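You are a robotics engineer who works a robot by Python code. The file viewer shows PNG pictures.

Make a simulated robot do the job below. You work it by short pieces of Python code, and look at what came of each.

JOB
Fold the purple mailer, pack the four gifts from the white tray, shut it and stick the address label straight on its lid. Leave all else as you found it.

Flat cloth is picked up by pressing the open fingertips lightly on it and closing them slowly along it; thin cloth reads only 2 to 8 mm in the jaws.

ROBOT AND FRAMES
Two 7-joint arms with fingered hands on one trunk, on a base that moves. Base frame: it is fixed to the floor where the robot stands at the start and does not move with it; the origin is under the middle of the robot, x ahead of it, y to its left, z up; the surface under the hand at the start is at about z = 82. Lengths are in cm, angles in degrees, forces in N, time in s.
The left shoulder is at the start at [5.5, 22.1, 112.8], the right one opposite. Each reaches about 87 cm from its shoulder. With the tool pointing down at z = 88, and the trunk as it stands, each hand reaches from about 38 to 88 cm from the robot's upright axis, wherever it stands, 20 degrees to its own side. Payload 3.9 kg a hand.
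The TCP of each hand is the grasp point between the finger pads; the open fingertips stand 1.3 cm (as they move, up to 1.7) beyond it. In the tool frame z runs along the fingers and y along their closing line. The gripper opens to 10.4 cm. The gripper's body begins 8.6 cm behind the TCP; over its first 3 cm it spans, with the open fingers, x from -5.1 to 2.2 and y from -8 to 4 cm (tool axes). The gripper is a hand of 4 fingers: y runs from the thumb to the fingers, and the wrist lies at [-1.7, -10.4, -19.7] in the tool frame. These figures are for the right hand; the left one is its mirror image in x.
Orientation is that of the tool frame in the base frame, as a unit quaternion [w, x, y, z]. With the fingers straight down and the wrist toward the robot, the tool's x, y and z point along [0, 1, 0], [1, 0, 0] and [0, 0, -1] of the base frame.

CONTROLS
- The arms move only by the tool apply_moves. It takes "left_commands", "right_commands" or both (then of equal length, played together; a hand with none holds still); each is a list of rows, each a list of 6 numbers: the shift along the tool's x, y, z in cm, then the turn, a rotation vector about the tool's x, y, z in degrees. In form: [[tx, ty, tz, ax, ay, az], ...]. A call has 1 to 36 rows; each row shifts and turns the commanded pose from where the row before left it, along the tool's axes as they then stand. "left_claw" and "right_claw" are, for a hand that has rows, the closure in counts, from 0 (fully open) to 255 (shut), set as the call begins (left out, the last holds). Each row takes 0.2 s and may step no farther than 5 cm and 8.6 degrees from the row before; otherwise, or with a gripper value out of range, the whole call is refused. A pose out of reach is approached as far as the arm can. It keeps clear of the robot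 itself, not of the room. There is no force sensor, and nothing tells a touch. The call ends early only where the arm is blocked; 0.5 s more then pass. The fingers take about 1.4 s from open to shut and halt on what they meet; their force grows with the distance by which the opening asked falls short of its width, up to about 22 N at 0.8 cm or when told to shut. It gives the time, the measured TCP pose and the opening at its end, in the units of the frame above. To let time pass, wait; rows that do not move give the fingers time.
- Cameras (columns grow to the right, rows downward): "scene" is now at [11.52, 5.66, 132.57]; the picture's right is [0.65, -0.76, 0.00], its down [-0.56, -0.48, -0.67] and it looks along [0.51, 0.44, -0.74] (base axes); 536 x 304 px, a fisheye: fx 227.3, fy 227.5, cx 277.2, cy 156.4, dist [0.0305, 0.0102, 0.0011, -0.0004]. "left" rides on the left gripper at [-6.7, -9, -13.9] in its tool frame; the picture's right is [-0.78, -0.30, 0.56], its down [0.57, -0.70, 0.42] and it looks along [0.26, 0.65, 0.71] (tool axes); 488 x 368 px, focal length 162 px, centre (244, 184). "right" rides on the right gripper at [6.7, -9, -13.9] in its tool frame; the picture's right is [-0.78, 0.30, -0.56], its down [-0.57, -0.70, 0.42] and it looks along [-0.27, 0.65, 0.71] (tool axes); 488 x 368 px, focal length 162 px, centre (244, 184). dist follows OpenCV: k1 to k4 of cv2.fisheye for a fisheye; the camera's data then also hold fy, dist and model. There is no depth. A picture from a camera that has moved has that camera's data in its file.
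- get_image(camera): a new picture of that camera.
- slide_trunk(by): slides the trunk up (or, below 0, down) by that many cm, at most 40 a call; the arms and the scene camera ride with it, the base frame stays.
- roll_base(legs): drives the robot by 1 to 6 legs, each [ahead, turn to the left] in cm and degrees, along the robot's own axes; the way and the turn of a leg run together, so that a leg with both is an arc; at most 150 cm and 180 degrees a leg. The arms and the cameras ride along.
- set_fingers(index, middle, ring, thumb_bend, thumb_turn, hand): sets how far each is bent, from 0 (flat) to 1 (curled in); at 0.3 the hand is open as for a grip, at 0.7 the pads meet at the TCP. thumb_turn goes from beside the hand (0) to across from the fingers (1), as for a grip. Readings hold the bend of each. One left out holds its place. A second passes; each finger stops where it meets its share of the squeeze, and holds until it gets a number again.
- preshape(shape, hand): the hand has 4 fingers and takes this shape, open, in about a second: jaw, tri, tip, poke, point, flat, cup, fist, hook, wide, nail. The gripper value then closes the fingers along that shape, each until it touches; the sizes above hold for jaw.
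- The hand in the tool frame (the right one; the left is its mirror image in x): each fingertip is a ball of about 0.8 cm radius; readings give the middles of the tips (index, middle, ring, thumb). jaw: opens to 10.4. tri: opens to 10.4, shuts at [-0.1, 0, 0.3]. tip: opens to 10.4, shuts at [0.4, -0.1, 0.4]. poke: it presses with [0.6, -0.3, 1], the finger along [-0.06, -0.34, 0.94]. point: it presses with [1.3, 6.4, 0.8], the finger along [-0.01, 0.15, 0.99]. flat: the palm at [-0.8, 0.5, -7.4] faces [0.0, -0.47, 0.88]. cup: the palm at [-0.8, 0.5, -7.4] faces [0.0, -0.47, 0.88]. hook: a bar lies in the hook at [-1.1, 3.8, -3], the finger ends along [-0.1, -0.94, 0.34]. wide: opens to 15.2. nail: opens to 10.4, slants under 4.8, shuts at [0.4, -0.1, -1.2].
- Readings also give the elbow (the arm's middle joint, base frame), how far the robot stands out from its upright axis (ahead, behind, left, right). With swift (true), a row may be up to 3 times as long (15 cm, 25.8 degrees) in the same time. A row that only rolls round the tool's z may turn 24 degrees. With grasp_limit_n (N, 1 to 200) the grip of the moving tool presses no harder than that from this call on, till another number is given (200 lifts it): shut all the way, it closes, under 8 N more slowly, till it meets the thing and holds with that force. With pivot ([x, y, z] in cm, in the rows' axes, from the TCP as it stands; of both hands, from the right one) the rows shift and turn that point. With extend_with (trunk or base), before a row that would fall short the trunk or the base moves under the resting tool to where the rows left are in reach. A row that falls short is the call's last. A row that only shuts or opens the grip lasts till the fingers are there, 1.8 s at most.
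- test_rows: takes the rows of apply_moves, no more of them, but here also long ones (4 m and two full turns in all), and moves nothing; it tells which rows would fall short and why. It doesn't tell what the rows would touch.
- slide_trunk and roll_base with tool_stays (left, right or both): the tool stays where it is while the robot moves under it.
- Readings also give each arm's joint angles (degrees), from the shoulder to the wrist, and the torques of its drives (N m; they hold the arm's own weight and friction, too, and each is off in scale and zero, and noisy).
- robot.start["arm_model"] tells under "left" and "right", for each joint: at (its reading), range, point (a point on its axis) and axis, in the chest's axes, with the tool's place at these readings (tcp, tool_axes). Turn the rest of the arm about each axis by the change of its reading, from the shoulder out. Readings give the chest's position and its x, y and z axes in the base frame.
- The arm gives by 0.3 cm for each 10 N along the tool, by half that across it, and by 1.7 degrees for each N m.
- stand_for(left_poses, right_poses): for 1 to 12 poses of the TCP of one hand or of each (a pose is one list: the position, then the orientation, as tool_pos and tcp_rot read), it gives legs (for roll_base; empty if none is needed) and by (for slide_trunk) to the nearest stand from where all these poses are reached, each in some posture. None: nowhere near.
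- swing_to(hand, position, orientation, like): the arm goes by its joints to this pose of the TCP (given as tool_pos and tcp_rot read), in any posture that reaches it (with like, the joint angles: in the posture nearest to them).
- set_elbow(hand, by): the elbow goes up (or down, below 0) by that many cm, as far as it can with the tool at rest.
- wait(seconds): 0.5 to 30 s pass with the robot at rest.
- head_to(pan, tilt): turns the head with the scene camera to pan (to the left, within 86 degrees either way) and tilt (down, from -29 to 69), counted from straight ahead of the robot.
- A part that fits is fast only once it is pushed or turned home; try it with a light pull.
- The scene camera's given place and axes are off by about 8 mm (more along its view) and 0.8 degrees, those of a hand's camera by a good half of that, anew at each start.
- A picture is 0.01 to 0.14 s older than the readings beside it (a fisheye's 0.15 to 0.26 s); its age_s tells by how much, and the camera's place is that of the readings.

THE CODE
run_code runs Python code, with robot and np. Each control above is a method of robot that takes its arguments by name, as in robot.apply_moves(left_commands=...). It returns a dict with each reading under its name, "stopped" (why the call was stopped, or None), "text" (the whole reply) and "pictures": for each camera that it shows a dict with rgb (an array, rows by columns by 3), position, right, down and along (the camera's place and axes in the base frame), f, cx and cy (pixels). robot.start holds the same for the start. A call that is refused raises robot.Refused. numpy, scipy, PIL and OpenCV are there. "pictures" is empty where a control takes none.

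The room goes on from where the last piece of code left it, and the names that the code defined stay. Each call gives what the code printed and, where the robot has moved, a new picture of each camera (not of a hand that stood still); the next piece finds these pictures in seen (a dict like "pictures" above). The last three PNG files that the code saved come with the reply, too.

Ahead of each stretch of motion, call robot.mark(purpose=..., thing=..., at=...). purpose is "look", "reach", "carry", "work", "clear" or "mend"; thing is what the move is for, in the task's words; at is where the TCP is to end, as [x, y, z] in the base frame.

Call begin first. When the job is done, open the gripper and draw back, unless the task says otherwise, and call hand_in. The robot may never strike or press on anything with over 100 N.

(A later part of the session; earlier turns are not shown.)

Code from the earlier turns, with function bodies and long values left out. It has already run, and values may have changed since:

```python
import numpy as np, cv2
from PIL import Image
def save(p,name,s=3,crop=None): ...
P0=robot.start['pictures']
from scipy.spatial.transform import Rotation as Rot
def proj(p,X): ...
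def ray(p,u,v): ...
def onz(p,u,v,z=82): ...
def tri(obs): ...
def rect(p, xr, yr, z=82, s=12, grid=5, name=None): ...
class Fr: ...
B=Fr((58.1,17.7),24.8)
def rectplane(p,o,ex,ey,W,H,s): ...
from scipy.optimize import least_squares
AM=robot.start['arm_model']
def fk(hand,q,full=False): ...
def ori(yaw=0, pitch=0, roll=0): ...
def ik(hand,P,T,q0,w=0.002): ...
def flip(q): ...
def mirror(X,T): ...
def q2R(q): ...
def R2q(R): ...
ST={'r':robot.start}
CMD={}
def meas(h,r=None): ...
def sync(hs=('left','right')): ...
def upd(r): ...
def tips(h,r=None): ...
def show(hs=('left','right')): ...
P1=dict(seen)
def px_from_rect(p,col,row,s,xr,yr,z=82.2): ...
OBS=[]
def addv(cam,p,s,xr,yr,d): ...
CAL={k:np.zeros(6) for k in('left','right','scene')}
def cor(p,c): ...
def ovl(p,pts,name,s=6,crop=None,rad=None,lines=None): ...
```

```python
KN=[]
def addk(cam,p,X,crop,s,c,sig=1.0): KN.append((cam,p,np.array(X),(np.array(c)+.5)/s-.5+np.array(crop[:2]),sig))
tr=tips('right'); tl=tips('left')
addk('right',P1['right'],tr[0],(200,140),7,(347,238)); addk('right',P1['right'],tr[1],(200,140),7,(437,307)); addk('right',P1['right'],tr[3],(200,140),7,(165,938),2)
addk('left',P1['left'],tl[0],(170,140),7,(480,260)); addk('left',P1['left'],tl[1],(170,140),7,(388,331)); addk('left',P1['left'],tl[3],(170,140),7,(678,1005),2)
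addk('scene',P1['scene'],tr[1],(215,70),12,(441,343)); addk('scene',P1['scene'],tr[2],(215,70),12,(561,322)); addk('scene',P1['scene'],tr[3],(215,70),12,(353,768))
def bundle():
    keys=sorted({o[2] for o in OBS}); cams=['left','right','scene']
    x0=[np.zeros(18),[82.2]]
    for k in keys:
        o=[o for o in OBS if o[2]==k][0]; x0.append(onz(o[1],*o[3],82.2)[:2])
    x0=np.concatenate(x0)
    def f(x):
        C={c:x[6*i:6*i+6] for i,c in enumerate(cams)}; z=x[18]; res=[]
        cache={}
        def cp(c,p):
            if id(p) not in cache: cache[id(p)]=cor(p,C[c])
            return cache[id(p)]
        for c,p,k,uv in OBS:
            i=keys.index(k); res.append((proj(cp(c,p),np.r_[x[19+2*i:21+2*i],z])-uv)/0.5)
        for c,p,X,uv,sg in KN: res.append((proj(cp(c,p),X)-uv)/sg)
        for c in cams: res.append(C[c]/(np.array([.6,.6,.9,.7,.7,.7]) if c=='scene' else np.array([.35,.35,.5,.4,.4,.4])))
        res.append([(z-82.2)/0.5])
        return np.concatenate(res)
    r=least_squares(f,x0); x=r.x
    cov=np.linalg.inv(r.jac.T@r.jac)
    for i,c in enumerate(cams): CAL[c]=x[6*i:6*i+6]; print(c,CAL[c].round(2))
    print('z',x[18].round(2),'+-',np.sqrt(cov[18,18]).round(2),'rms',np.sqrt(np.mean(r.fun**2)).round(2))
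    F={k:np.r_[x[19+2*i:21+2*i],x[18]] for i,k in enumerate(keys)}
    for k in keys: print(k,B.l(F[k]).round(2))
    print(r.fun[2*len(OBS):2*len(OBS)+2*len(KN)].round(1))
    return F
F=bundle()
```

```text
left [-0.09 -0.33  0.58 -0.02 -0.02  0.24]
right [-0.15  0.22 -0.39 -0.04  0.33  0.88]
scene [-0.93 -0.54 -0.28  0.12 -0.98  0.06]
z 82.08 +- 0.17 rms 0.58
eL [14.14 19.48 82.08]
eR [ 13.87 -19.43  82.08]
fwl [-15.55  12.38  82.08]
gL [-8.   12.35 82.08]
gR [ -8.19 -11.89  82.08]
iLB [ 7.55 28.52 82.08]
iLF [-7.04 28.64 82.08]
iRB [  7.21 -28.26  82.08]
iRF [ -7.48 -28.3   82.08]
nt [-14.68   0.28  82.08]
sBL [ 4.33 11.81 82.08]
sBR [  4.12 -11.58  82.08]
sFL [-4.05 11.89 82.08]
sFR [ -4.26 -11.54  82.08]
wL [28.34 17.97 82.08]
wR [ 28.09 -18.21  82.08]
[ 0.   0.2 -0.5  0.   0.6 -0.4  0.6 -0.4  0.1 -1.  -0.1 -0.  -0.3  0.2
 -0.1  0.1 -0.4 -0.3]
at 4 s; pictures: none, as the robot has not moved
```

```python
from scipy.spatial.transform import Slerp
B=Fr(B.w([0.04,0.14,0]),24.35)
Z0=82.1
for k in F: print(k,B.l(F[k]).round(2),end='; ')
def C(cam,p=None):
    p=p if p is not None else seen[cam]
    return B.cam(cor(p,CAL[cam]))
def snap(cam):
    p=robot.get_image(camera=cam)['pictures'][cam]; return C(cam,p)
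def W(pose): return B.w(pose[0]),B.R@pose[1]
def cur(h): return B.l(CMD[h][0]),B.R.T@CMD[h][1]
def mcur(h):
    P,R=meas(h); return B.l(P),B.R.T@R
def at(point,R,off=(0,0,0)):
    # pose whose tool point 'off' lies at 'point' (box frame)
    return np.asarray(point,float)-R@np.asarray(off,float),R
def densify(start,way,step=3.5,ang=7.5):
    # way: list of (P,R) or (P,R,step); returns poses per row
    out=[]; P0_,R0_=start
    for w in way:
        P,R=w[0],w[1]; st=w[2] if len(w)>2 else step
        a=np.degrees(Rot.from_matrix(R0_.T@R).magnitude()); n=max(1,int(np.ceil(max(np.linalg.norm(P-P0_)/st,a/ang)-1e-6)))
        sl=Slerp([0,1],Rot.from_matrix([R0_,R]))
        for i in range(1,n+1): out.append((P0_+(P-P0_)*i/n,sl(i/n).as_matrix()))
        P0_,R0_=np.asarray(P,float),R
    return out
def smooth(start,poses,it=2):
    L=[start]+list(poses)
    for _ in range(it):
        N=[L[0]]
        for i in range(1,len(L)-1):
            N.append((.25*L[i-1][0]+.5*L[i][0]+.25*L[i+1][0],Rot.from_matrix([L[i-1][1],L[i][1],L[i+1][1]]).mean([.25,.5,.25]).as_matrix()))
        L=N+[L[-1]]
    return L[1:]
def torows(start,poses):
    rows=[]; P,R=start
    for P2,R2 in poses:
        rows.append([float(x) for x in np.r_[R.T@(P2-P),np.degrees(Rot.from_matrix(R.T@R2).as_rotvec())]]); P,R=P2,R2
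    return rows
def stretch(start,poses,n):
    if len(poses)==n: return poses
    L=[start]+poses; sl=Slerp(np.arange(len(L)),Rot.from_matrix([l[1] for l in L])); Ps=np.array([l[0] for l in L])
    ts=np.linspace(0,len(L)-1,n+1)[1:]
    return [(np.array([np.interp(t,np.arange(len(L)),Ps[:,k]) for k in range(3)]),sl(t).as_matrix()) for t in ts]
def plan(left=None,right=None,step=3.5,sm=0):
    pl={}
    for h,w in (('left',left),('right',right)):
        if w is not None:
            pl[h]=densify(cur(h),w,step)
            if sm: pl[h]=smooth(cur(h),pl[h],sm)
    n=max(len(v) for v in pl.values())
    return {h:stretch(cur(h),v,n) for h,v in pl.items()},n
def test(left=None,right=None,step=3.5,sm=0):
    pl,n=plan(left,right,step,sm)
    r=robot.test_rows(**{h+'_commands':torows(cur(h),v)[:36] for h,v in pl.items()}); print(n,'rows:',r['text'])
def go(left=None,right=None,step=3.5,sm=0,lc=None,rc=None,quiet=False,**kw):
    pl,n=plan(left,right,step,sm)
    for i in range(0,n,36):
        a={h+'_commands':torows(cur(h),v[i:i+36]) for h,v in pl.items()}
        if lc is not None: a['left_claw']=int(lc)
        if rc is not None: a['right_claw']=int(rc)
        r=upd(robot.apply_moves(**a,**kw))
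        for h,v in pl.items(): CMD[h]=W(v[i:i+36][-1])
        if r.get('stopped'):
            sync(tuple(pl)); break
    if not quiet: show(tuple(pl))
    return r
def mark(purpose,thing,P): robot.mark(purpose=purpose,thing=thing,at=[round(float(x),1) for x in B.w(P)])
def chest(pose):
    r=ST['r']; A=np.array(r['chest axes']).T; P,R=W(pose); return A.T@(P-np.array(r['chest position'])),A.T@R
def iks(h,poses,q0=None,pr=True):
    q=np.array(ST['r'][h+'_joint angles'] if q0 is None else q0,float); out=[]
    A=np.array(ST['r']['chest axes']).T
    for ps in poses:
        q,e=ik(h,*chest(ps[:2]),q); out.append(q)
        if pr: print(np.round(ps[0],1),q.round().astype(int),round(e,2),'elbow',B.l(A@fk(h,q,1)[2][3]+ST['r']['chest position']).round())
    return out
print()
pR=(np.array([-15,-7,92.]),ori(10,20))
iks('right',[pR,(np.array([-14,-7,83.]),ori(10,20)),(np.array([-2,-7,89.]),ori(10,20)),(np.array([10,-25,92.]),ori(50,20)),(np.array([18,-17,83.]),ori(80,20))],[45,55,-75,135,0,-70,80]);
pL=(np.array([0,7,90.]),ori(-80,0))
iks('left',[(np.array([-22,50,104.]),ori(-30,0)),(np.array([-10,25,100.]),ori(-60,0)),pL,(np.array([0,7,83.]),ori(-80,0))]);
```

```text
eL [13.94 19.45 82.08]; eR [ 13.99 -19.46  82.08]; fwl [-15.69  12.12  82.08]; gL [-8.14 12.15 82.08]; gR [ -8.13 -12.1   82.08]; iLB [ 7.28 28.44 82.08]; iLF [-7.31 28.44 82.08]; iRB [  7.4  -28.35  82.08]; iRF [ -7.3  -28.5   82.08]; nt [-1.472e+01  3.000e-02  8.208e+01]; sBL [ 4.2  11.71 82.08]; sBR [  4.17 -11.68  82.08]; sFL [-4.19 11.72 82.08]; sFR [ -4.2  -11.72  82.08]; wL [28.15 18.06 82.08]; wR [ 28.19 -18.13  82.08]; 
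[-15.  -7.  92.] [-36 -20 -56 141 -58 -71   1] 5.95 elbow [-57.  -3.  89.]
[-14.  -7.  83.] [-41   7 -41 141 -38 -46  21] 2.61 elbow [-63. -17.  89.]
[-2. -7. 89.] [ -6   4 -24 137 -11 -75  12] 0.0 elbow [-45. -17.  83.]
[ 10. -25.  92.] [ 27  23  22  98  63 -94 -43] 0.0 elbow [-28. -27.  90.]
[ 18. -17.  83.] [ 61  26   8  29  71 -92 -87] 0.02 elbow [-16. -23. 104.]
[-22.  50. 104.] [-43  59  75 136 111 -90 -16] 0.0 elbow [-60.  53. 105.]
[-10.  25. 100.] [-53 111  66 136 120 -48 -14] 0.0 elbow [-43.  55. 123.]
[ 0.  7. 90.] [-63 144  62 126 108 -14 -13] 7.07 elbow [-29.  46. 127.]
[ 0.  7. 83.] [-63 144  50 129  86  -4   1] 10.19 elbow [-29.  47. 126.]
at 4 s; pictures: none, as the robot has not moved
```

```python
def ikbest(h,pose,q0=None,pr=True):
    P,T=chest(pose[:2]); rg=np.array(AM[h]['range']); mid=rg.mean(1); half=(rg[:,1]-rg[:,0])/2
    def f(q):
        p,t=fk(h,q)
        return np.r_[3*(p-P),np.degrees(Rot.from_matrix(t@T.T).as_rotvec()),((q-mid)/half)**3,0.15*(q-mid)/half]
    q0=np.array([45,50,-45,115,40,-65,20.]) if q0 is None else np.array(q0,float)
    r=least_squares(f,np.clip(q0,rg[:,0]+2.1,rg[:,1]-2.1),bounds=(rg[:,0]+2,rg[:,1]-2),max_nfev=100)
    A=np.array(ST['r']['chest axes']).T
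    if pr: print(h,np.round(pose[0],1),r.x.round().astype(int),round(np.linalg.norm(r.fun[:6])/3,2),'elbow',B.l(A@fk(h,r.x,1)[2][3]+ST['r']['chest position']).round())
    return r.x
A_=np.array
for h,s in (('right',-1),('left',1)):
    for X,o in [((-15,5*s,90),ori(0,20)),((-14,5*s,83),ori(0,20)),((-2,5*s,89),ori(0,20)),((26,14.5*s,83),ori(0,0)),((26,14.5*s,83),ori(0,-10)),((0,14.5*s,103),ori(0,0)),((0,7*s,83),ori(-80*s,0)),((0,7*s,91),ori(-80*s,0))]:
        ikbest(h,(A_(X,float),o))
```

```text
right [-15.  -5.  90.] [-57 -21 -63 142 -62 -51   7] 2.59 elbow [-63.  -1.  95.]
right [-14.  -5.  83.] [-38   9 -45 142 -45 -56  32] 0.04 elbow [-62. -17.  88.]
right [-2. -5. 89.] [ -1  12 -34 134 -23 -79  33] 0.01 elbow [-43. -21.  83.]
right [ 26.  -14.5  83. ] [ 61  39 -58  63  48 -55  41] 0.0 elbow [-18. -27. 104.]
right [ 26.  -14.5  83. ] [ 70  32 -61  45  63 -61  29] 0.0 elbow [-15. -23. 107.]
right [  0.  -14.5 103. ] [ 54  88 -39 137  69 -78  66] 0.01 elbow [-33. -43. 116.]
right [ 0. -7. 83.] [ 40  64 -45 114  92 -60 -33] 0.0 elbow [-28. -39. 104.]
right [ 0. -7. 91.] [ 47  69 -41 117 100 -65 -29] 0.0 elbow [-27. -40. 108.]
left [-15.   5.  90.] [-15   0 -66 133 -57 -84  39] 0.01 elbow [-51.  25.  84.]
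left [-14.   5.  83.] [-15   9 -63 127 -54 -76  51] 0.0 elbow [-51.  30.  84.]
left [-2.  5. 89.] [ 14   7 -50 120 -30 -87  49] 0.0 elbow [-36.  29.  84.]
left [26.  14.5 83. ] [ 69  25 -65  54  45 -57  50] 0.0 elbow [-16.  32. 105.]
left [26.  14.5 83. ] [ 80  15 -75  31  71 -57  36] 0.01 elbow [-15.  25. 109.]
left [  0.   14.5 103. ] [ 94  73 -78 134  68 -78  86] 0.01 elbow [-25.  48. 123.]
left [ 0.  7. 83.] [ 53  50 -59 111  81 -57 -17] 0.0 elbow [-22.  45. 103.]
left [ 0.  7. 91.] [ 62  54 -56 114  89 -60 -13] 0.0 elbow [-21.  46. 108.]
at 4 s; pictures: none, as the robot has not moved
```

```python
def swingpath(h,q1,n=9):
    q0=np.array(ST['r'][h+'_joint angles']); A=np.array(ST['r']['chest axes']).T; c=np.array(ST['r']['chest position'])
    for t in np.linspace(0,1,n):
        P,T,pts=fk(h,q0+(q1-q0)*t,1); print(round(t,2),B.l(A@P+c).round(),'z',(B.R.T@A@T[:,2]).round(1),'elb',B.l(A@pts[3]+c).round())
pR=(A_([0,-8,94.]),ori(80,0)); qr=ikbest('right',pR); swingpath('right',qr)
pL=(A_([-15,9,95.]),ori(-5,20)); ql=ikbest('left',pL); swingpath('left',ql)
ql2,e=ik('left',*chest(pL),A_([35,45,-70,138,0,-70,70.]),0.01); print(ql2.round(),e); swingpath('left',ql2)
```

```text
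right [ 0. -8. 94.] [ 49  71 -38 117 104 -68 -29] 0.0 elbow [-28. -40. 109.]
0.0 [ -0.  12. 102.] z [-0. -0. -1.] elb [-15. -24. 119.]
0.12 [ -9.  19. 105.] z [-0.4  0.5 -0.8] elb [-16. -26. 117.]
0.25 [-13.  23. 116.] z [-0.6  0.8 -0.2] elb [-17. -29. 115.]
0.38 [ -9.  21. 128.] z [-0.3  0.8  0.5] elb [-18. -31. 114.]
0.5 [  3.  14. 134.] z [0.3 0.6 0.7] elb [-20. -33. 112.]
0.62 [ 14.   6. 129.] z [0.8 0.3 0.5] elb [-21. -35. 111.]
0.75 [ 18.  -2. 116.] z [ 1.   0.1 -0.2] elb [-23. -37. 110.]
0.88 [ 13.  -6. 102.] z [ 0.6 -0.  -0.8] elb [-25. -39. 110.]
1.0 [ 0. -8. 94.] z [ 0.  0. -1.] elb [-28. -40. 109.]
left [-15.   9.  95.] [-38 -19 -70 142 -60 -71   7] 0.09 elbow [-59.  15.  90.]
0.0 [-30.  75. 106.] z [ 0. -0. -1.] elb [-60.  53. 106.]
0.12 [-35.  75.  90.] z [-0.3 -0.  -1. ] elb [-61.  51. 102.]
0.25 [-38.  70.  77.] z [-0.5 -0.  -0.8] elb [-63.  47.  98.]
0.38 [-39.  61.  67.] z [-0.7  0.  -0.8] elb [-63.  43.  94.]
0.5 [-36.  49.  61.] z [-0.6  0.1 -0.8] elb [-64.  37.  91.]
0.62 [-31.  36.  61.] z [-0.5  0.2 -0.8] elb [-63.  32.  89.]
0.75 [-24.  23.  67.] z [-0.3  0.2 -0.9] elb [-62.  26.  88.]
0.88 [-18.  13.  79.] z [ 0.   0.1 -1. ] elb [-61.  20.  89.]
1.0 [-15.   9.  95.] z [ 0.3 -0.  -0.9] elb [-59.  15.  90.]
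[-30. -16. -67. 141. -59. -77.  12.] 0.5796519915814485
0.0 [-30.  75. 106.] z [ 0. -0. -1.] elb [-60.  53. 106.]
0.12 [-34.  75.  91.] z [-0.3 -0.  -1. ] elb [-61.  51. 102.]
0.25 [-37.  70.  78.] z [-0.5 -0.  -0.9] elb [-62.  48.  97.]
0.38 [-37.  62.  68.] z [-0.6  0.  -0.8] elb [-62.  43.  93.]
0.5 [-34.  51.  63.] z [-0.6  0.1 -0.8] elb [-62.  38.  90.]
0.62 [-28.  37.  62.] z [-0.5  0.2 -0.8] elb [-61.  33.  88.]
0.75 [-22.  24.  68.] z [-0.3  0.2 -0.9] elb [-60.  27.  87.]
0.88 [-17.  14.  80.] z [ 0.   0.1 -1. ] elb [-58.  22.  87.]
1.0 [-15.   9.  95.] z [ 0.3 -0.  -0.9] elb [-56.  17.  88.]
at 4 s; pictures: none, as the robot has not moved
```

```python
def swing(h,pose,like=None):
    P,R=W(pose); kw={} if like is None else {'like':[float(x) for x in like]}
    r=upd(robot.swing_to(hand=h,position=[float(x) for x in P],orientation=R2q(R),**kw)); CMD[h]=(P,R)
    if r.get('stopped'): sync((h,))
    show((h,)); return r
mark('reach','purple mailer (hold its base)',[0,-7,83.5])
try:
    swing('right',(A_([0,-7,92.]),ori(80,0)),qr)
except robot.Refused as e: print('refused',e)
```

```text
right tcp(B) [ 4.00e-02 -6.90e+00  9.21e+01] err [0.04 0.1  0.1 ] 0.3 w 10.39 q [ 47  68 -40 117 100 -66 -28] bend [0.3, 0.3, 0.3, 0.3, 0.98]
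   tips(B) [[-0.09, -0.88, 91.87], [2.16, -1.2, 91.72], [4.53, -1.61, 92.06], [-1.0, -12.84, 92.01]]
t 9.1 chest [8.34, 1.73, 112.46]
at 9 s; pictures: scene, right
```

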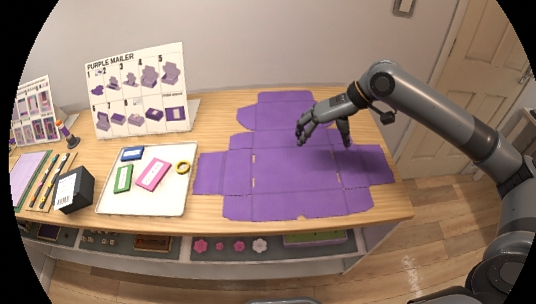

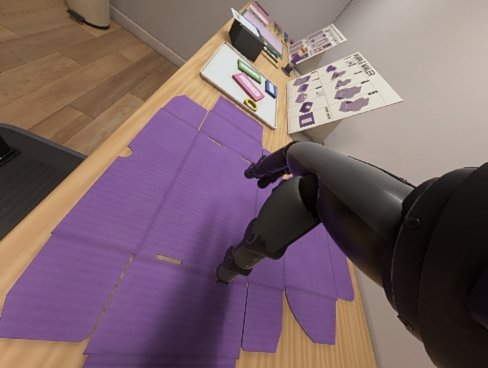

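```python
np.set_printoptions(suppress=True,precision=2,linewidth=160)
P2=dict(seen)
rect(C('right'),(-20,32),(-25,35),z=Z0,s=22,name='a.png');
ovl(C('scene'),B.l(tips('right')),'b.png',9,(280,55,420,165),.8)
wayL=[(A_([-24,45,101.]),ori(-10,10)),(A_([-17,15,92.]),ori(-5,20)),(A_([-14.5,6,86.5]),ori(0,20))]
test(left=wayL,step=4.5,sm=2)
print(robot.test_rows(left_commands=torows(cur('left'),plan(left=wayL,step=4.5,sm=2)[0]['left'])).keys())
```

```text
18 rows: left hand would fall short: row 6, 7, 8, 9, 10, 11, 12, 13, 14, 15, 16, 17, 18 (row 6: joint 1, 4 at its end (1 is at the shoulder); short by 4.3 cm and 2.0 degrees; another posture of the arm reaches the last pose; with extend_with the robot looks for a place from which the rows are in reach)
left fingertips at the last pose, as now bent (base frame): [[47.9, 18.4, 88.3], [47.0, 20.6, 88.3], [45.9, 22.7, 88.6], [37.1, 14.9, 84.5]]
dict_keys(['stopped', 'text', 'left hand would fall short', 'left fingertips at the last pose, as now bent (base frame)', 'pictures'])
at 9 s; pictures: scene, a.png, b.png
```

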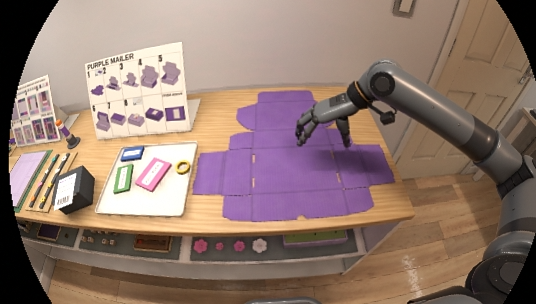

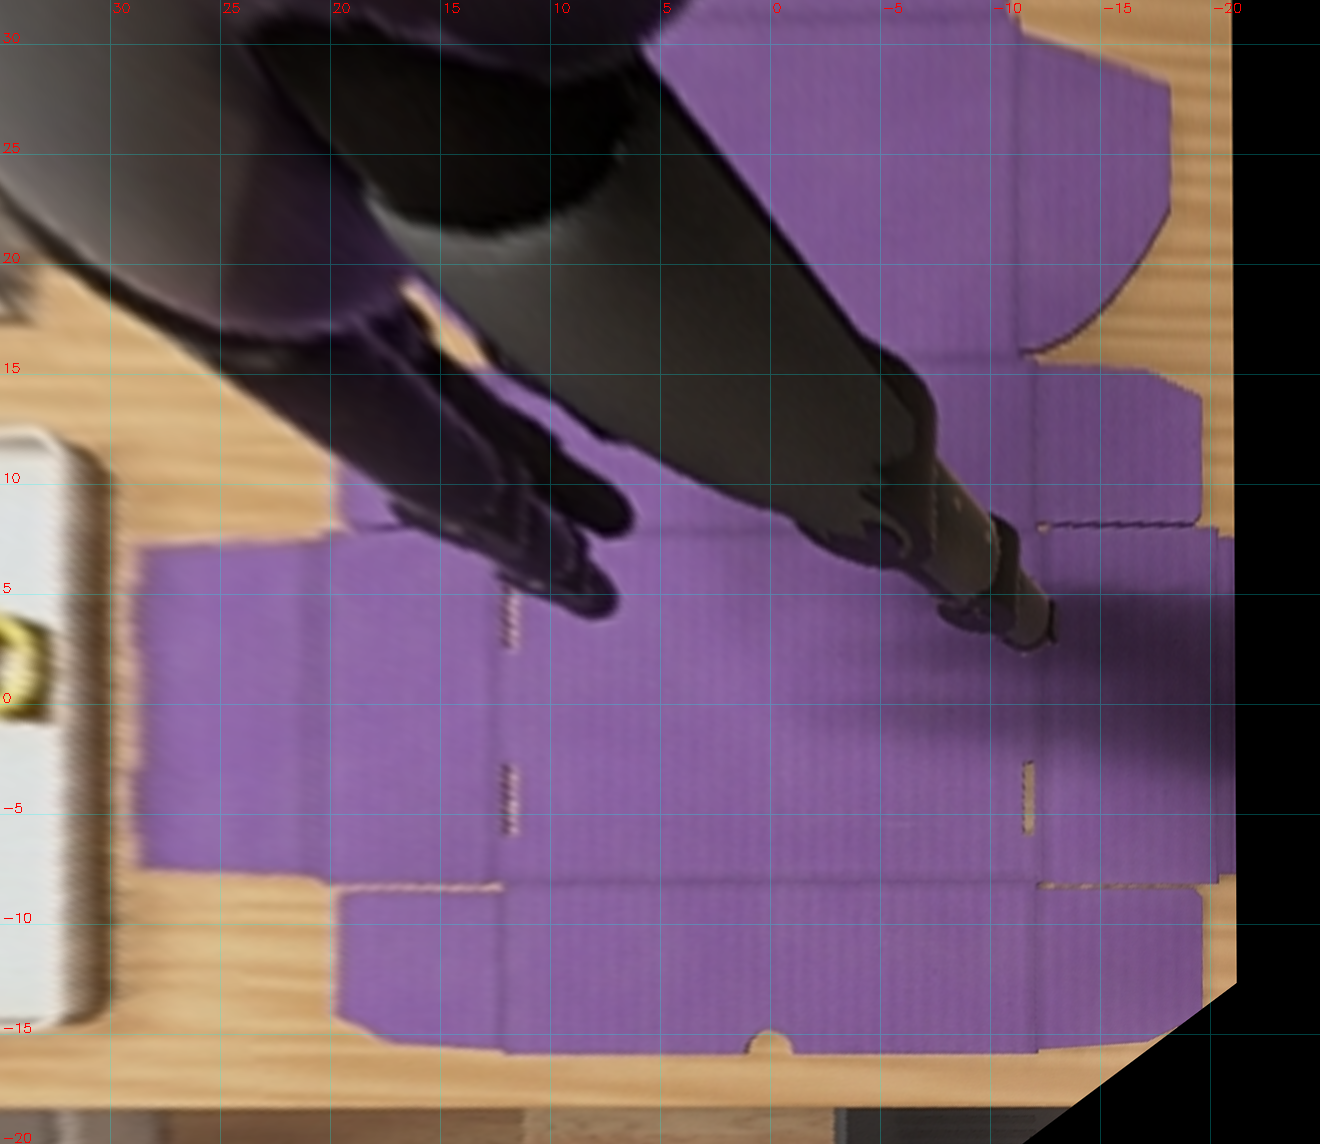

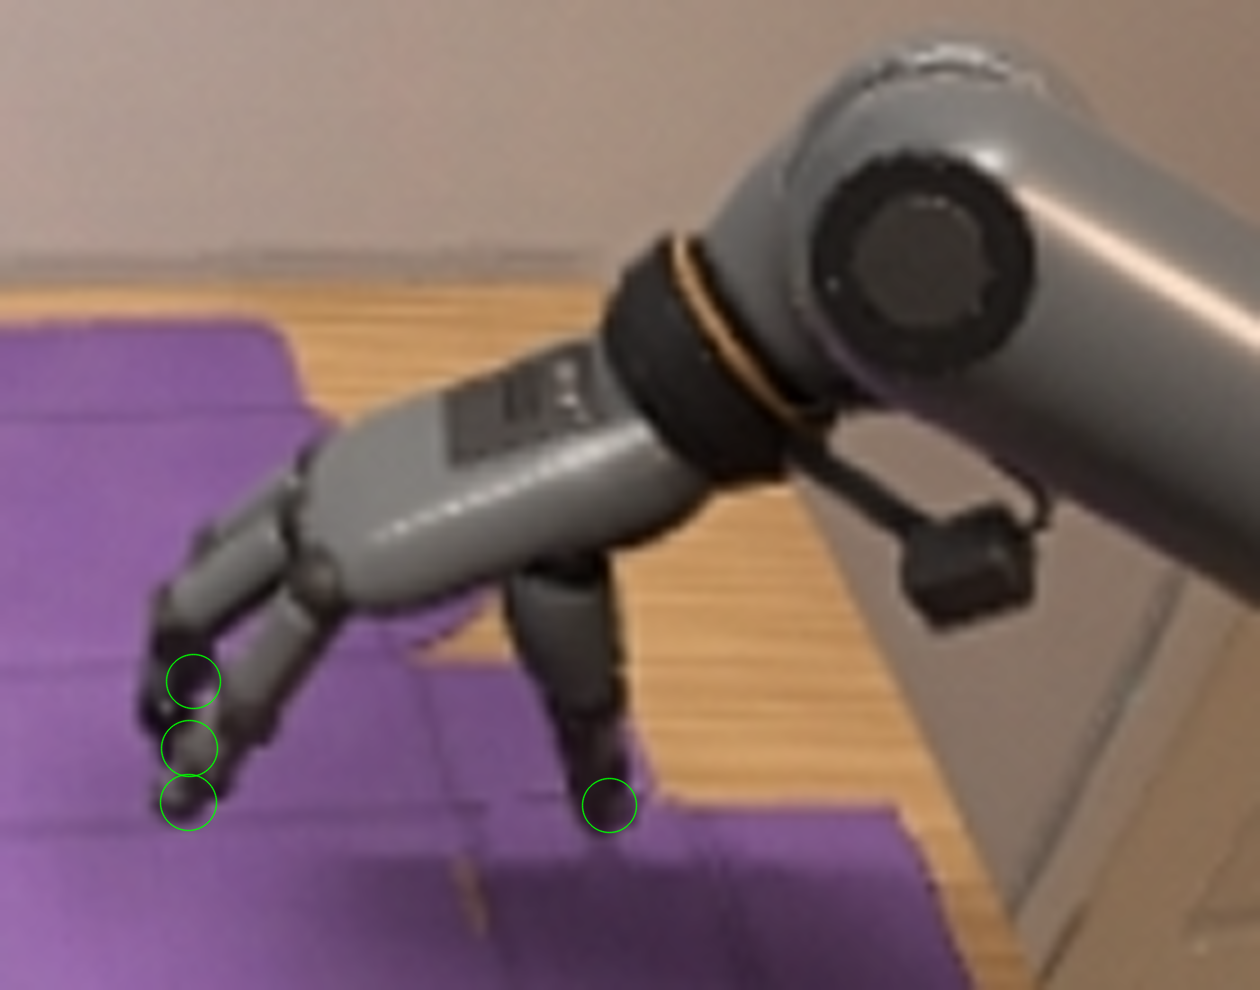

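```python
def addv2(cam,p,s,xr,yr,d,z=Z0):
    c=C(cam,p)
    for k,(col,r) in d.items(): OBS.append((cam,p,k,proj(c,np.array([xr[1]-(r+.5)/s,yr[1]-(col+.5)/s,z]))))
addv2('right',P2['right'],22,(-20,32),(-25,35),dict(sFL=(511,799),sFR=(1028,798),nt=(769,1030),gR=(1039,885),gL=(501,888),eR=(1202,396),wR=(1170,87),iLF=(140,869),iLB=(140,549)))
tr=tips('right')
addk('scene',P2['scene'],tr[0],(280,55),9,(184,795)); addk('scene',P2['scene'],tr[3],(280,55),9,(606,802))
F=bundle()
end=(A_([-14.5,6,86.5]),ori(0,20))
for w in ([(A_([-12,55,102.]),ori(0,0)),(A_([-6,30,94.]),ori(-5,10)),end],
          [(A_([-12,58,100.]),ori(20,20)),(A_([-10,30,92.]),ori(15,20)),end],
          [(A_([-5,58,100.]),ori(10,30)),(A_([-5,30,92.]),ori(5,30)),end],
          [(A_([-22,50,96.]),ori(0,0)),(A_([-16,25,88.]),ori(0,10)),end]):
    test(left=w,step=4.5,sm=2)
```

```text
left [-0.09 -0.32  0.6   0.05  0.02  0.28]
right [-0.13  0.23 -0.36 -0.16  0.36  0.9 ]
scene [-0.99 -0.5  -0.29  0.12 -0.86  0.11]
z 82.08 +- 0.1 rms 0.6
eL [13.9  19.34 82.08]
eR [ 14.01 -19.7   82.08]
fwl [-15.72  12.06  82.08]
gL [-8.19 12.08 82.08]
gR [ -8.2  -12.24  82.08]
iLB [ 7.23 28.35 82.08]
iLF [-7.32 28.37 82.08]
iRB [  7.31 -28.46  82.08]
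iRF [ -7.39 -28.59  82.08]
nt [-14.76  -0.02  82.08]
sBL [ 4.16 11.61 82.08]
sBR [  4.09 -11.77  82.08]
sFL [-4.23 11.65 82.08]
sFR [ -4.26 -11.78  82.08]
wL [28.09 17.91 82.08]
wR [ 28.12 -18.28  82.08]
[-0.3 -0.3 -0.8 -0.4  0.4 -0.6  0.5 -0.2 -0.1 -0.8 -0.1  0.1 -0.6  0.1 -0.4 -0.  -0.5 -0.5  0.1  0.6  0.1  0.1]
19 rows: left hand would fall short: row 11, 12, 13, 14, 15, 16, 17, 18, 19 (row 11: joint 1, 4 at its end (1 is at the shoulder); short by 3.4 cm and 1.0 degrees; another posture of the arm reaches the last pose; with extend_with the robot looks for a place from which the rows are in reach)
left fingertips at the last pose, as now bent (base frame): [[47.9, 18.4, 88.3], [47.0, 20.5, 88.2], [45.9, 22.7, 88.6], [37.1, 14.9, 84.4]]
19 rows: left hand would fall short: row 8, 9, 10, 11, 12, 13, 14, 15, 16, 17, 18, 19 (row 8: the arm would meet the robot's body; short by 1.9 cm and 0.0 degrees; another posture of the arm reaches the last pose; with extend_with the robot looks for a place from which the rows are in reach)
left fingertips at the last pose, as now bent (base frame): [[47.9, 18.4, 88.3], [47.0, 20.6, 88.2], [45.9, 22.7, 88.6], [37.1, 14.9, 84.4]]
20 rows: left hand would fall short: row 14, 15, 16, 17, 18, 19, 20 (row 14: joint 1, 4 at its end (1 is at the shoulder); short by 2.1 cm and 0.0 degrees; another posture of the arm reaches the last pose; with extend_with the robot looks for a place from which the rows are in reach)
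left fingertips at the last pose, as now bent (base frame): [[47.8, 18.4, 88.3], [47.0, 20.6, 88.2], [45.9, 22.7, 88.6], [37.1, 14.9, 84.4]]
18 rows: left hand would fall short: row 6, 7, 8, 9, 10, 11, 12, 13, 14, 15, 16, 17, 18 (row 6: joint 1, 4 at its end (1 is at the shoulder); short by 0.8 cm and 0.0 degrees; another posture of the arm reaches the last pose; with extend_with the robot looks for a place from which the rows are in reach)
left fingertips at the last pose, as now bent (base frame): [[47.9, 18.4, 88.4], [47.0, 20.6, 88.3], [45.9, 22.7, 88.7], [37.1, 14.9, 84.5]]
at 9 s; pictures: scene
```

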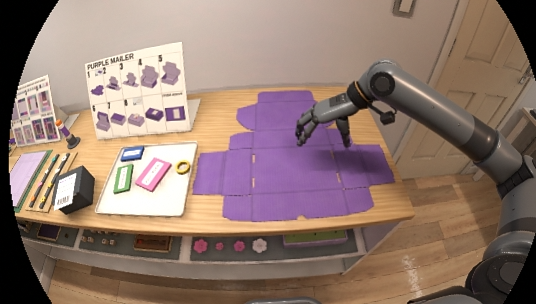

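```python
B=Fr(B.w([-0.05,-0.07,0]),24.35-0.1)
pL=(A_([-8,19,99.]),ori(-10,5)); ql=ikbest('left',pL,[30,40,-50,130,10,-75,60]); 
mark('reach','front wall of the purple mailer',[-14,6,84])
try:
    swing('left',pL,ql)
except robot.Refused as e: print('refused',e)
```

```text
left [-8. 19. 99.] [  14  -21  -20  141  -26 -113   -7] 0.78 elbow [-37.  17.  87.]
left tcp(B) [-8.   19.12 98.93] err [-0.    0.12 -0.07] 0.4 w 10.36 q [ -13  143   27  131  -86   33 -116] bend [0.3, 0.3, 0.3, 0.3, 0.98]
   tips(B) [[-2.42, 16.87, 99.12], [-1.77, 19.14, 99.07], [-1.46, 21.49, 99.39], [-13.91, 20.26, 98.36]]
t 14.2 chest [8.27, 1.84, 112.25]
at 14 s; pictures: scene, left
```

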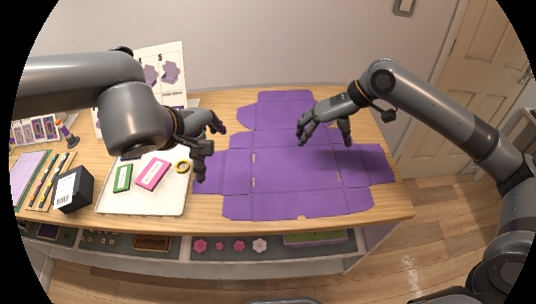

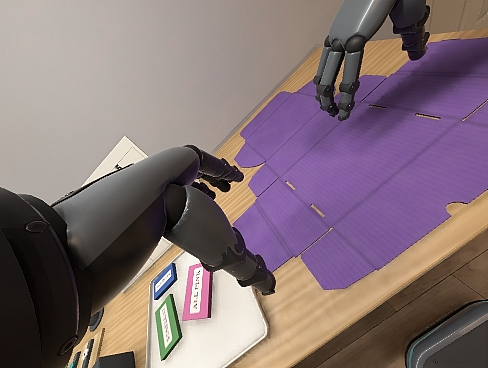

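```python
def ikb(h,P,T,q0):
    rg=np.array(AM[h]['range']); mid=rg.mean(1); half=(rg[:,1]-rg[:,0])/2
    def f(q):
        p,t=fk(h,q)
        return np.r_[3*(p-P),np.degrees(Rot.from_matrix(t@T.T).as_rotvec()),((q-mid)/half)**3,0.15*(q-mid)/half]
    r=least_squares(f,np.clip(q0,rg[:,0]+2.1,rg[:,1]-2.1),bounds=(rg[:,0]+2,rg[:,1]-2),max_nfev=60)
    return r.x,np.linalg.norm(r.fun[:6])/3,r.cost
starts=[A_([45,50,-45,115,40,-65,20.]),A_([40,50,-100,125,-20,-70,90.]),A_([0,10,-50,120,-40,-80,40.])]
def bestq(h,pose,dz=0,du=0,dv=0,pr=None):
    P,T=chest(pose[:2]); P=P-[du,dv,dz]
    rs=sorted([ikb(h,P,T,s) for s in starts],key=lambda r:r[2]); q,e,c=rs[0]
    if pr is not None:
        A=np.array(ST['r']['chest axes']).T
        print(pr,h[0],q.round().astype(int),round(e,1),round(c,2),'elb',(B.l(A@fk(h,q,1)[2][3]+ST['r']['chest position'])+[du,dv,dz]).round())
    return q
KP=[('a',(-14,5,83),ori(0,20)),('b',(-2,5,89),ori(0,20)),('c',(26,14.5,83),ori(0,0)),('d',(0,14.5,103),ori(0,0)),('f',(0,26,83),ori(-90,20)),('g',(0,12,96),ori(-90,0)),('h',(0,16,87),ori(0,0,-60)),('i',(3,3,108),ori(0,30))]
for dz in (0,9):
    print('dz',dz)
    for nm,X,T in KP: bestq('left',(A_(X,float),T),dz,pr=nm)
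    for nm,X,T in KP[4:7]: bestq('right',mirror(A_(X,float),T),dz,pr=nm)
```

```text
dz 0
a l [-15   9 -63 127 -54 -76  52] 0.0 0.21 elb [-51.  30.  84.]
b l [ 14   7 -50 120 -31 -87  49] 0.0 0.2 elb [-36.  29.  85.]
c l [ 69  24 -65  54  45 -56  50] 0.0 0.03 elb [-16.  32. 105.]
d l [ 93  73 -78 134  68 -78  86] 0.0 0.29 elb [-25.  48. 123.]
f l [ 45  72 -67  82 -31  62  77] 0.0 0.03 elb [-30.  53. 107.]
g l [ 63  60 -49 111 105 -69 -30] 0.0 0.09 elb [-22.  48. 111.]
h l [ 20  74 -50 124  36  -8  96] 0.0 0.1 elb [-37.  55. 104.]
i l [ 99  51 -86 129  33 -89 106] 0.0 0.3 elb [-18.  40. 122.]
f r [ 44  78 -71  70 -23  75  65] 0.0 0.06 elb [-31. -42. 109.]
g r [ 50  74 -36 111 115 -76 -45] 0.0 0.13 elb [-28. -41. 111.]
h r [ 27  95 -66 117  34  18 106] 0.0 0.07 elb [-38. -45. 114.]
dz 9
a l [-12  17 -63 116 -54 -68  69] 0.0 0.09 elb [-50.  34.  93.]
b l [  9  13 -54 112 -34 -75  60] 0.0 0.09 elb [-39.  32.  93.]
c l [ 66  15 -72  38  46 -44  50] 0.0 0.04 elb [-17.  28. 111.]
d l [ 73  67 -74 134  49 -79  88] 0.0 0.29 elb [-23.  49. 124.]
f l [ 39  62 -67  71 -33  61  69] 0.0 0.03 elb [-29.  51. 111.]
g l [ 55  56 -53 110  97 -64 -34] 0.0 0.06 elb [-23.  48. 115.]
h l [ 15  63 -51 114  45  -5  76] 0.0 0.03 elb [-38.  53. 107.]
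i l [ 31   7 -47 116 -27 -91  51] 0.0 0.2 elb [-28.  28.  97.]
f r [ 40  67 -73  57 -24  75  57] 0.0 0.06 elb [-29. -40. 113.]
g r [ 41  69 -39 110 106 -70 -49] 0.0 0.09 elb [-29. -40. 116.]
h r [ 26  83 -71 106  38  20  94] 0.0 0.04 elb [-36. -44. 117.]
at 14 s; pictures: none, as the robot has not moved
```

```python
mark('reach','front wall of the purple mailer',[-13,7,92])
upd(robot.slide_trunk(by=7,tool_stays='right')); sync(('left',)); show()
pL=(A_([-13,7,92.]),ori(0,20)); ql=bestq('left',pL,pr='x')
p_,t_=fk('left',ql); assert np.linalg.norm(p_-chest(pL)[0])<0.2
try:
    swing('left',pL,ql)
except robot.Refused as e: print('refused',e)
```

```text
left tcp(B) [ -8.    18.94 105.96] err [0. 0. 0.] 0.0 w 10.36 q [ -13  143   27  130  -86   33 -117] bend [0.3, 0.3, 0.3, 0.3, 0.98]
   tips(B) [[-2.41, 16.69, 106.15], [-1.76, 18.96, 106.1], [-1.46, 21.31, 106.41], [-13.91, 20.06, 105.39]]
right tcp(B) [-0.04 -6.8  91.94] err [-0.1   0.13 -0.06] 0.3 w 10.39 q [ 42  65 -44 115  94 -61 -32] bend [0.3, 0.3, 0.3, 0.3, 0.98]
   tips(B) [[-0.18, -0.78, 91.71], [2.07, -1.1, 91.56], [4.45, -1.5, 91.9], [-1.07, -12.74, 91.85]]
t 15.9 chest [8.33, 1.76, 118.98]
x l [-15   8 -60 131 -51 -77  46] 0.0 0.28 elb [-52.  29.  91.]
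refused it found no way there; nothing moved
at 16 s; pictures: scene, left
```

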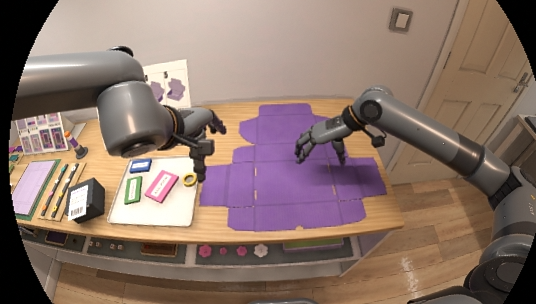

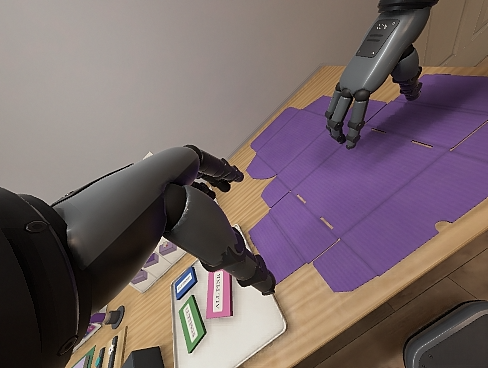

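```python
def pathdev(h,q1):
    q0=np.array(ST['r'][h+'_joint angles']); Ps=np.array([fk(h,q0+(q1-q0)*t)[0] for t in np.linspace(0,1,13)])
    a,b=Ps[0],Ps[-1]; t=np.clip((Ps-a)@(b-a)/((b-a)@(b-a)),0,1)
    return np.linalg.norm(Ps-(a+t[:,None]*(b-a)),axis=1).max().round(1),(min(a[2],b[2])-Ps[:,2].min()).round(1)
def family(h,pose,n=40,seed=0):
    rng=np.random.default_rng(seed); rg=np.array(AM[h]['range']); out=[]
    for i in range(n):
        q0=rng.uniform(rg[:,0],rg[:,1]); q0[3]=120
        q,e=ik(h,*chest(pose),q0,0.0005)
        if e<0.15 and all(np.abs(q-o).max()>15 for o in out): out.append(q)
    for q in sorted(out,key=lambda q:(np.sign(q[5]),q[1])): print(q.round().astype(int),pathdev(h,q))
    return out
fam=family('left',(A_([-12,8,91.]),ori(0,15)),60)
test(left=[(A_([-13,7,90.]),ori(0,20)),(A_([-14,5,83.]),ori(0,20)),(A_([-2,5,89.]),ori(0,20)),(A_([10,15,95.]),ori(0,0)),(A_([26,14.5,83.]),ori(0,0))],step=5)
```

```text
[-39 -17 -56 128 -56 -60  20] (np.float64(15.2), np.float64(3.6))
[-23  -3 -55 130 -49 -73  33] (np.float64(14.6), np.float64(1.7))
[  6  24 -64 134 -32 -93  61] (np.float64(17.1), np.float64(0.0))
[  28   39  -77  138  -17 -100   84] (np.float64(19.1), np.float64(0.0))
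[  53   47  -93  141   -3 -101  105] (np.float64(20.4), np.float64(0.0))
[ 167  -13 -126  128 -121   38    5] (np.float64(37.8), np.float64(3.5))
[ 128   22 -120  131 -130   70  -31] (np.float64(13.4), np.float64(0.0))
[ 110   35 -109  133 -138   83  -47] (np.float64(9.7), np.float64(0.0))
[  87   45  -93  136 -149   93  -65] (np.float64(11.5), np.float64(0.0))
[  62   47  -75  138 -161   99  -84] (np.float64(14.2), np.float64(0.0))
19 rows: left hand would fall short: row 3, 4, 5, 6, 7, 9, 10, 14, 15, 16, 17, 18, 19 (row 3: joint 1, 2 at its end (1 is at the shoulder); short by 2.8 cm and 2.0 degrees; another posture of the arm reaches the last pose; with extend_with the robot looks for a place from which the rows are in reach)
left fingertips at the last pose, as now bent (base frame): [[81.6, 43.1, 82.7], [80.8, 45.3, 82.6], [79.8, 47.5, 83.0], [70.3, 39.3, 82.9]]
at 16 s; pictures: scene
```

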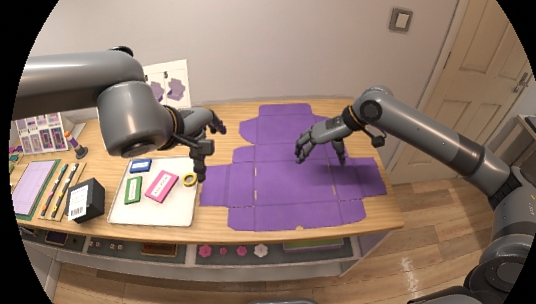

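```python
mark('reach','front wall of the purple mailer',[-12,8,91])
for like in ([6,24,-64,134,-32,-93,61],[20,34,-72,137,-22,-98,76]):
    try:
        swing('left',(A_([-12,8,91.]),ori(0,15)),like); break
    except robot.Refused as e: print('refused',e)
```

```text
refused it found no way there; nothing moved
left tcp(B) [-12.     8.05  90.95] err [-0.    0.05 -0.05] 0.4 w 10.37 q [ 18  33 -70 136 -24 -96  73] bend [0.3, 0.3, 0.3, 0.3, 0.98]
   tips(B) [[-6.24, 6.82, 92.2], [-5.99, 9.17, 92.19], [-6.16, 11.53, 92.48], [-17.82, 8.13, 89.31]]
t 27.4 chest [8.26, 1.67, 119.28]
at 27 s; pictures: scene, left
```

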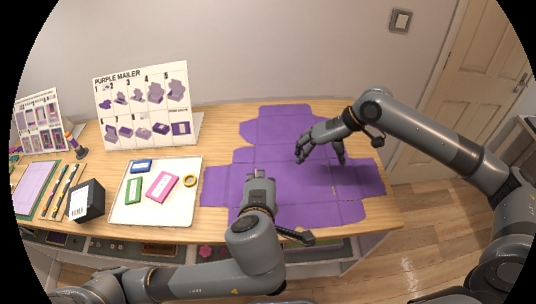

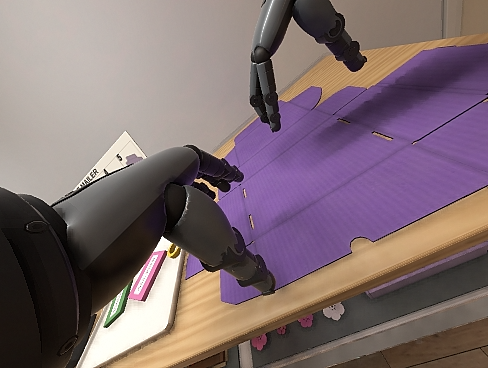

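```python
mark('reach','front wall of the purple mailer',[-14.5,6,86])
upd(robot.preshape(shape='nail',hand='left')); print(ST['r']['left_fingertips'],ST['r']['left_bend'])
go(left=[(A_([-14.3,6.5,85.5]),ori(0,20))],right=[(A_([0,-7,84.4]),ori(80,0))],step=2,lc=150,rc=90)
r=ST['r']; print(r['left_fingertips'],r['right_fingertips'],r['right_joint torques'],r['left_joint torques'])
P3=dict(seen)
save(P3['left'],'a.png',8,(170,140,310,280))
ovl(C('right'),B.l(tips('left')),'b.png',8,(90,60,250,200),.8);
```

```text
[[-1.19, 5.87, 0.38], [1.12, -0.31, -4.4], [2.99, -0.7, -4.86], [0.06, -6.04, 0.04]] [0.32, 0.92, 0.92, 0.3, 0.98]
left tcp(B) [-14.35   6.59  85.59] err [-0.05  0.09  0.09] 0.2 w 4.52 q [ 14  33 -79 128 -38 -90  83] bend [0.65, 0.93, 0.96, 0.4, 1.0]
   tips(B) [[-12.23, 5.6, 87.65], [-16.27, 7.66, 89.77], [-16.9, 9.63, 90.47], [-17.69, 6.52, 85.69]]
right tcp(B) [ 0.01 -7.02 84.31] err [ 0.01 -0.02 -0.09] 0.3 w 6.82 q [ 37  60 -49 110  88 -56 -36] bend [0.44, 0.44, 0.44, 0.44, 0.99]
   tips(B) [[-0.41, -2.76, 83.98], [1.78, -3.19, 83.88], [3.99, -3.41, 84.34], [-0.76, -11.19, 83.99]]
t 29.6 chest [8.16, 1.82, 119.11]
[[-0.98, 2.7, -1.2], [1.07, -0.36, -4.58], [3.04, -0.72, -5.46], [-0.07, -3.1, -1.25]] [[1.13, 4.13, 0.35], [-1.1, 4.08, 0.45], [-3.31, 4.23, -0.02], [0.05, -4.24, 0.3]] [13.57, 7.07, 8.99, 2.96, -0.42, 0.63, 0.04] [5.43, -0.44, 3.04, 8.31, -1.57, 0.23, 0.05]
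at 30 s; pictures: scene, right, left, a.png, b.png
```

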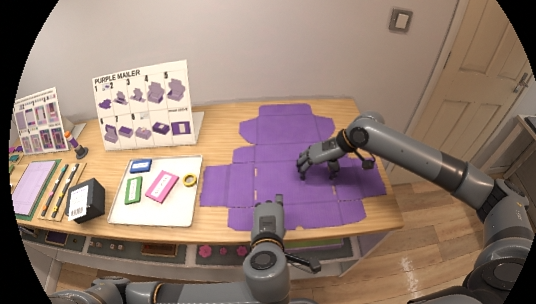

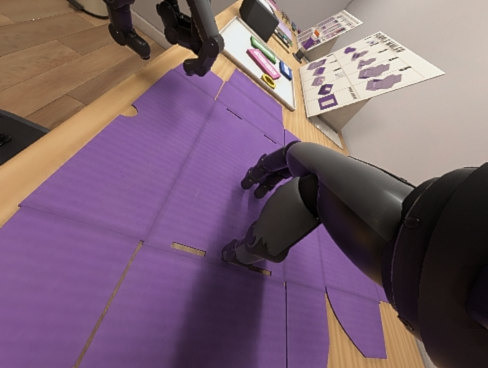

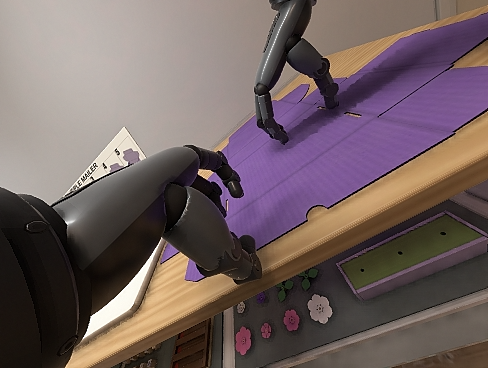

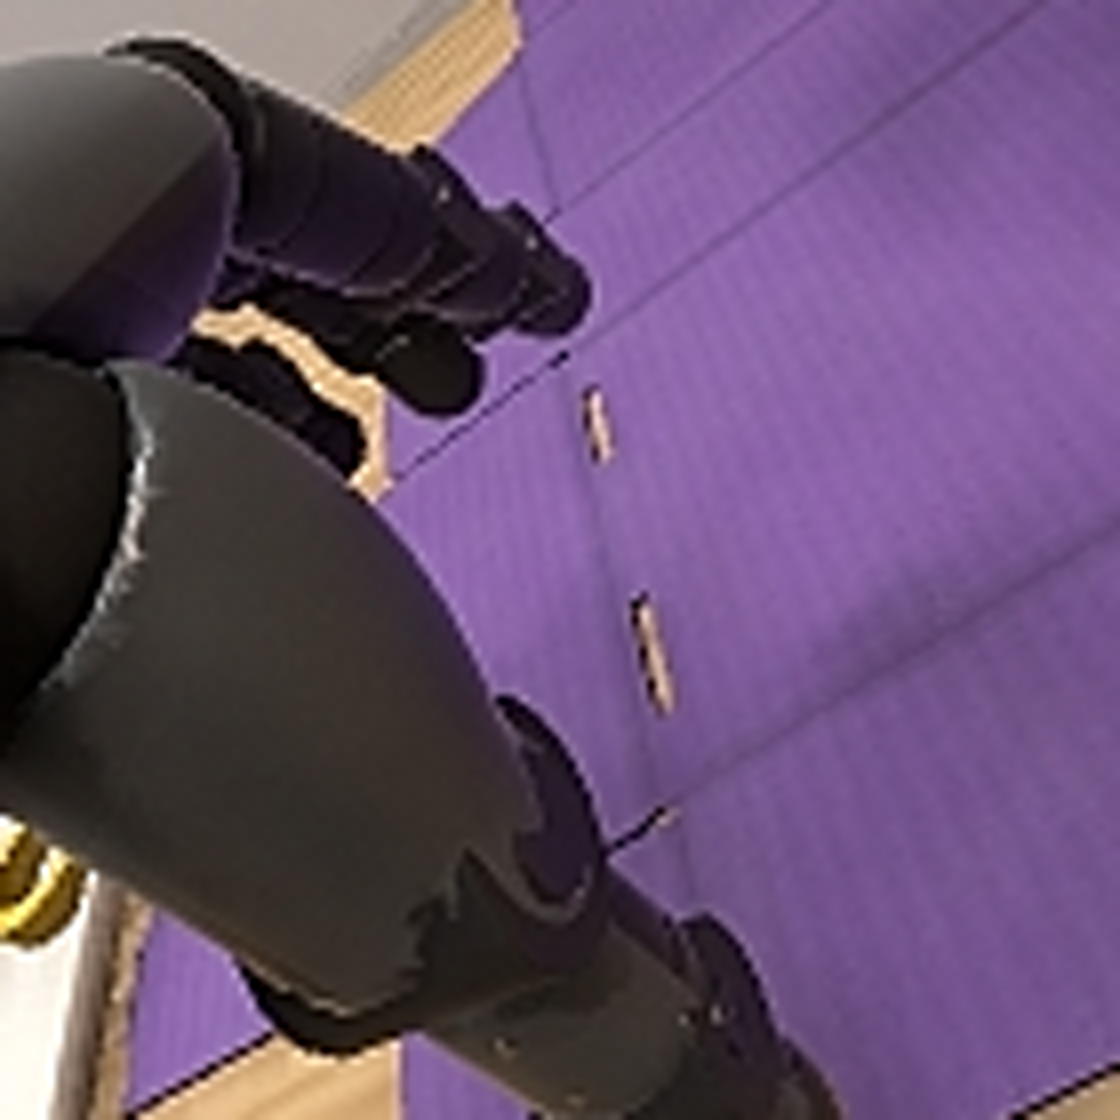

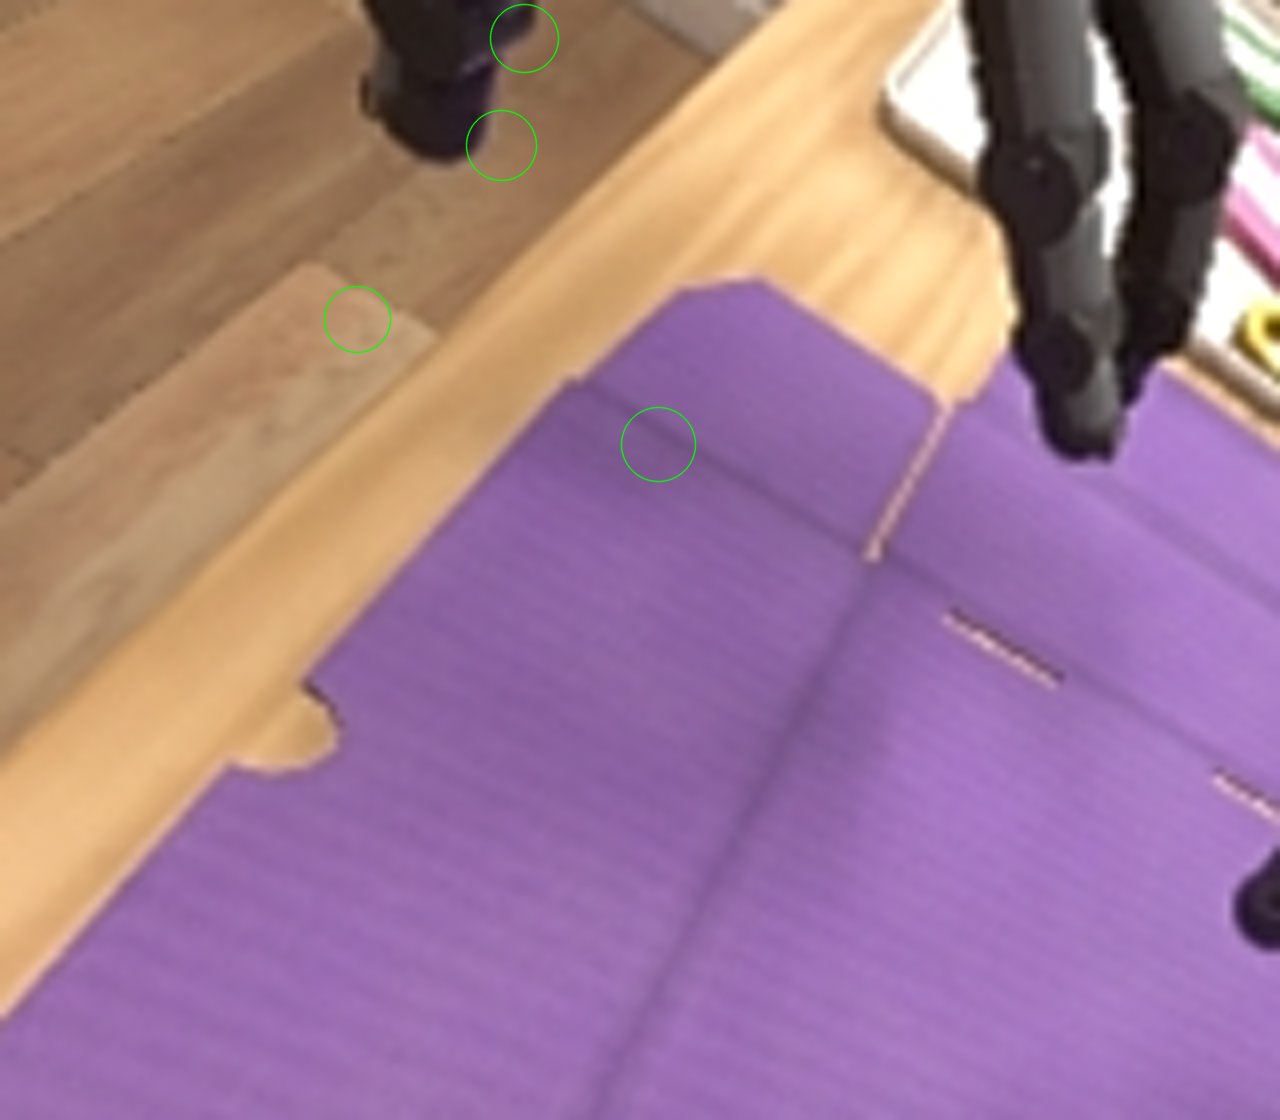

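```python
P3=dict(seen)
save(P3['left'],'a.png',8,(170,150,330,300))
ovl(C('right'),B.l(tips('left')),'b.png',10,(95,0,235,100),.8);
ovl(C('left'),B.l(tips('right')),'c.png',10,(240,50,360,160),.8);
```

```text
at 30 s; pictures: a.png, b.png, c.png
```

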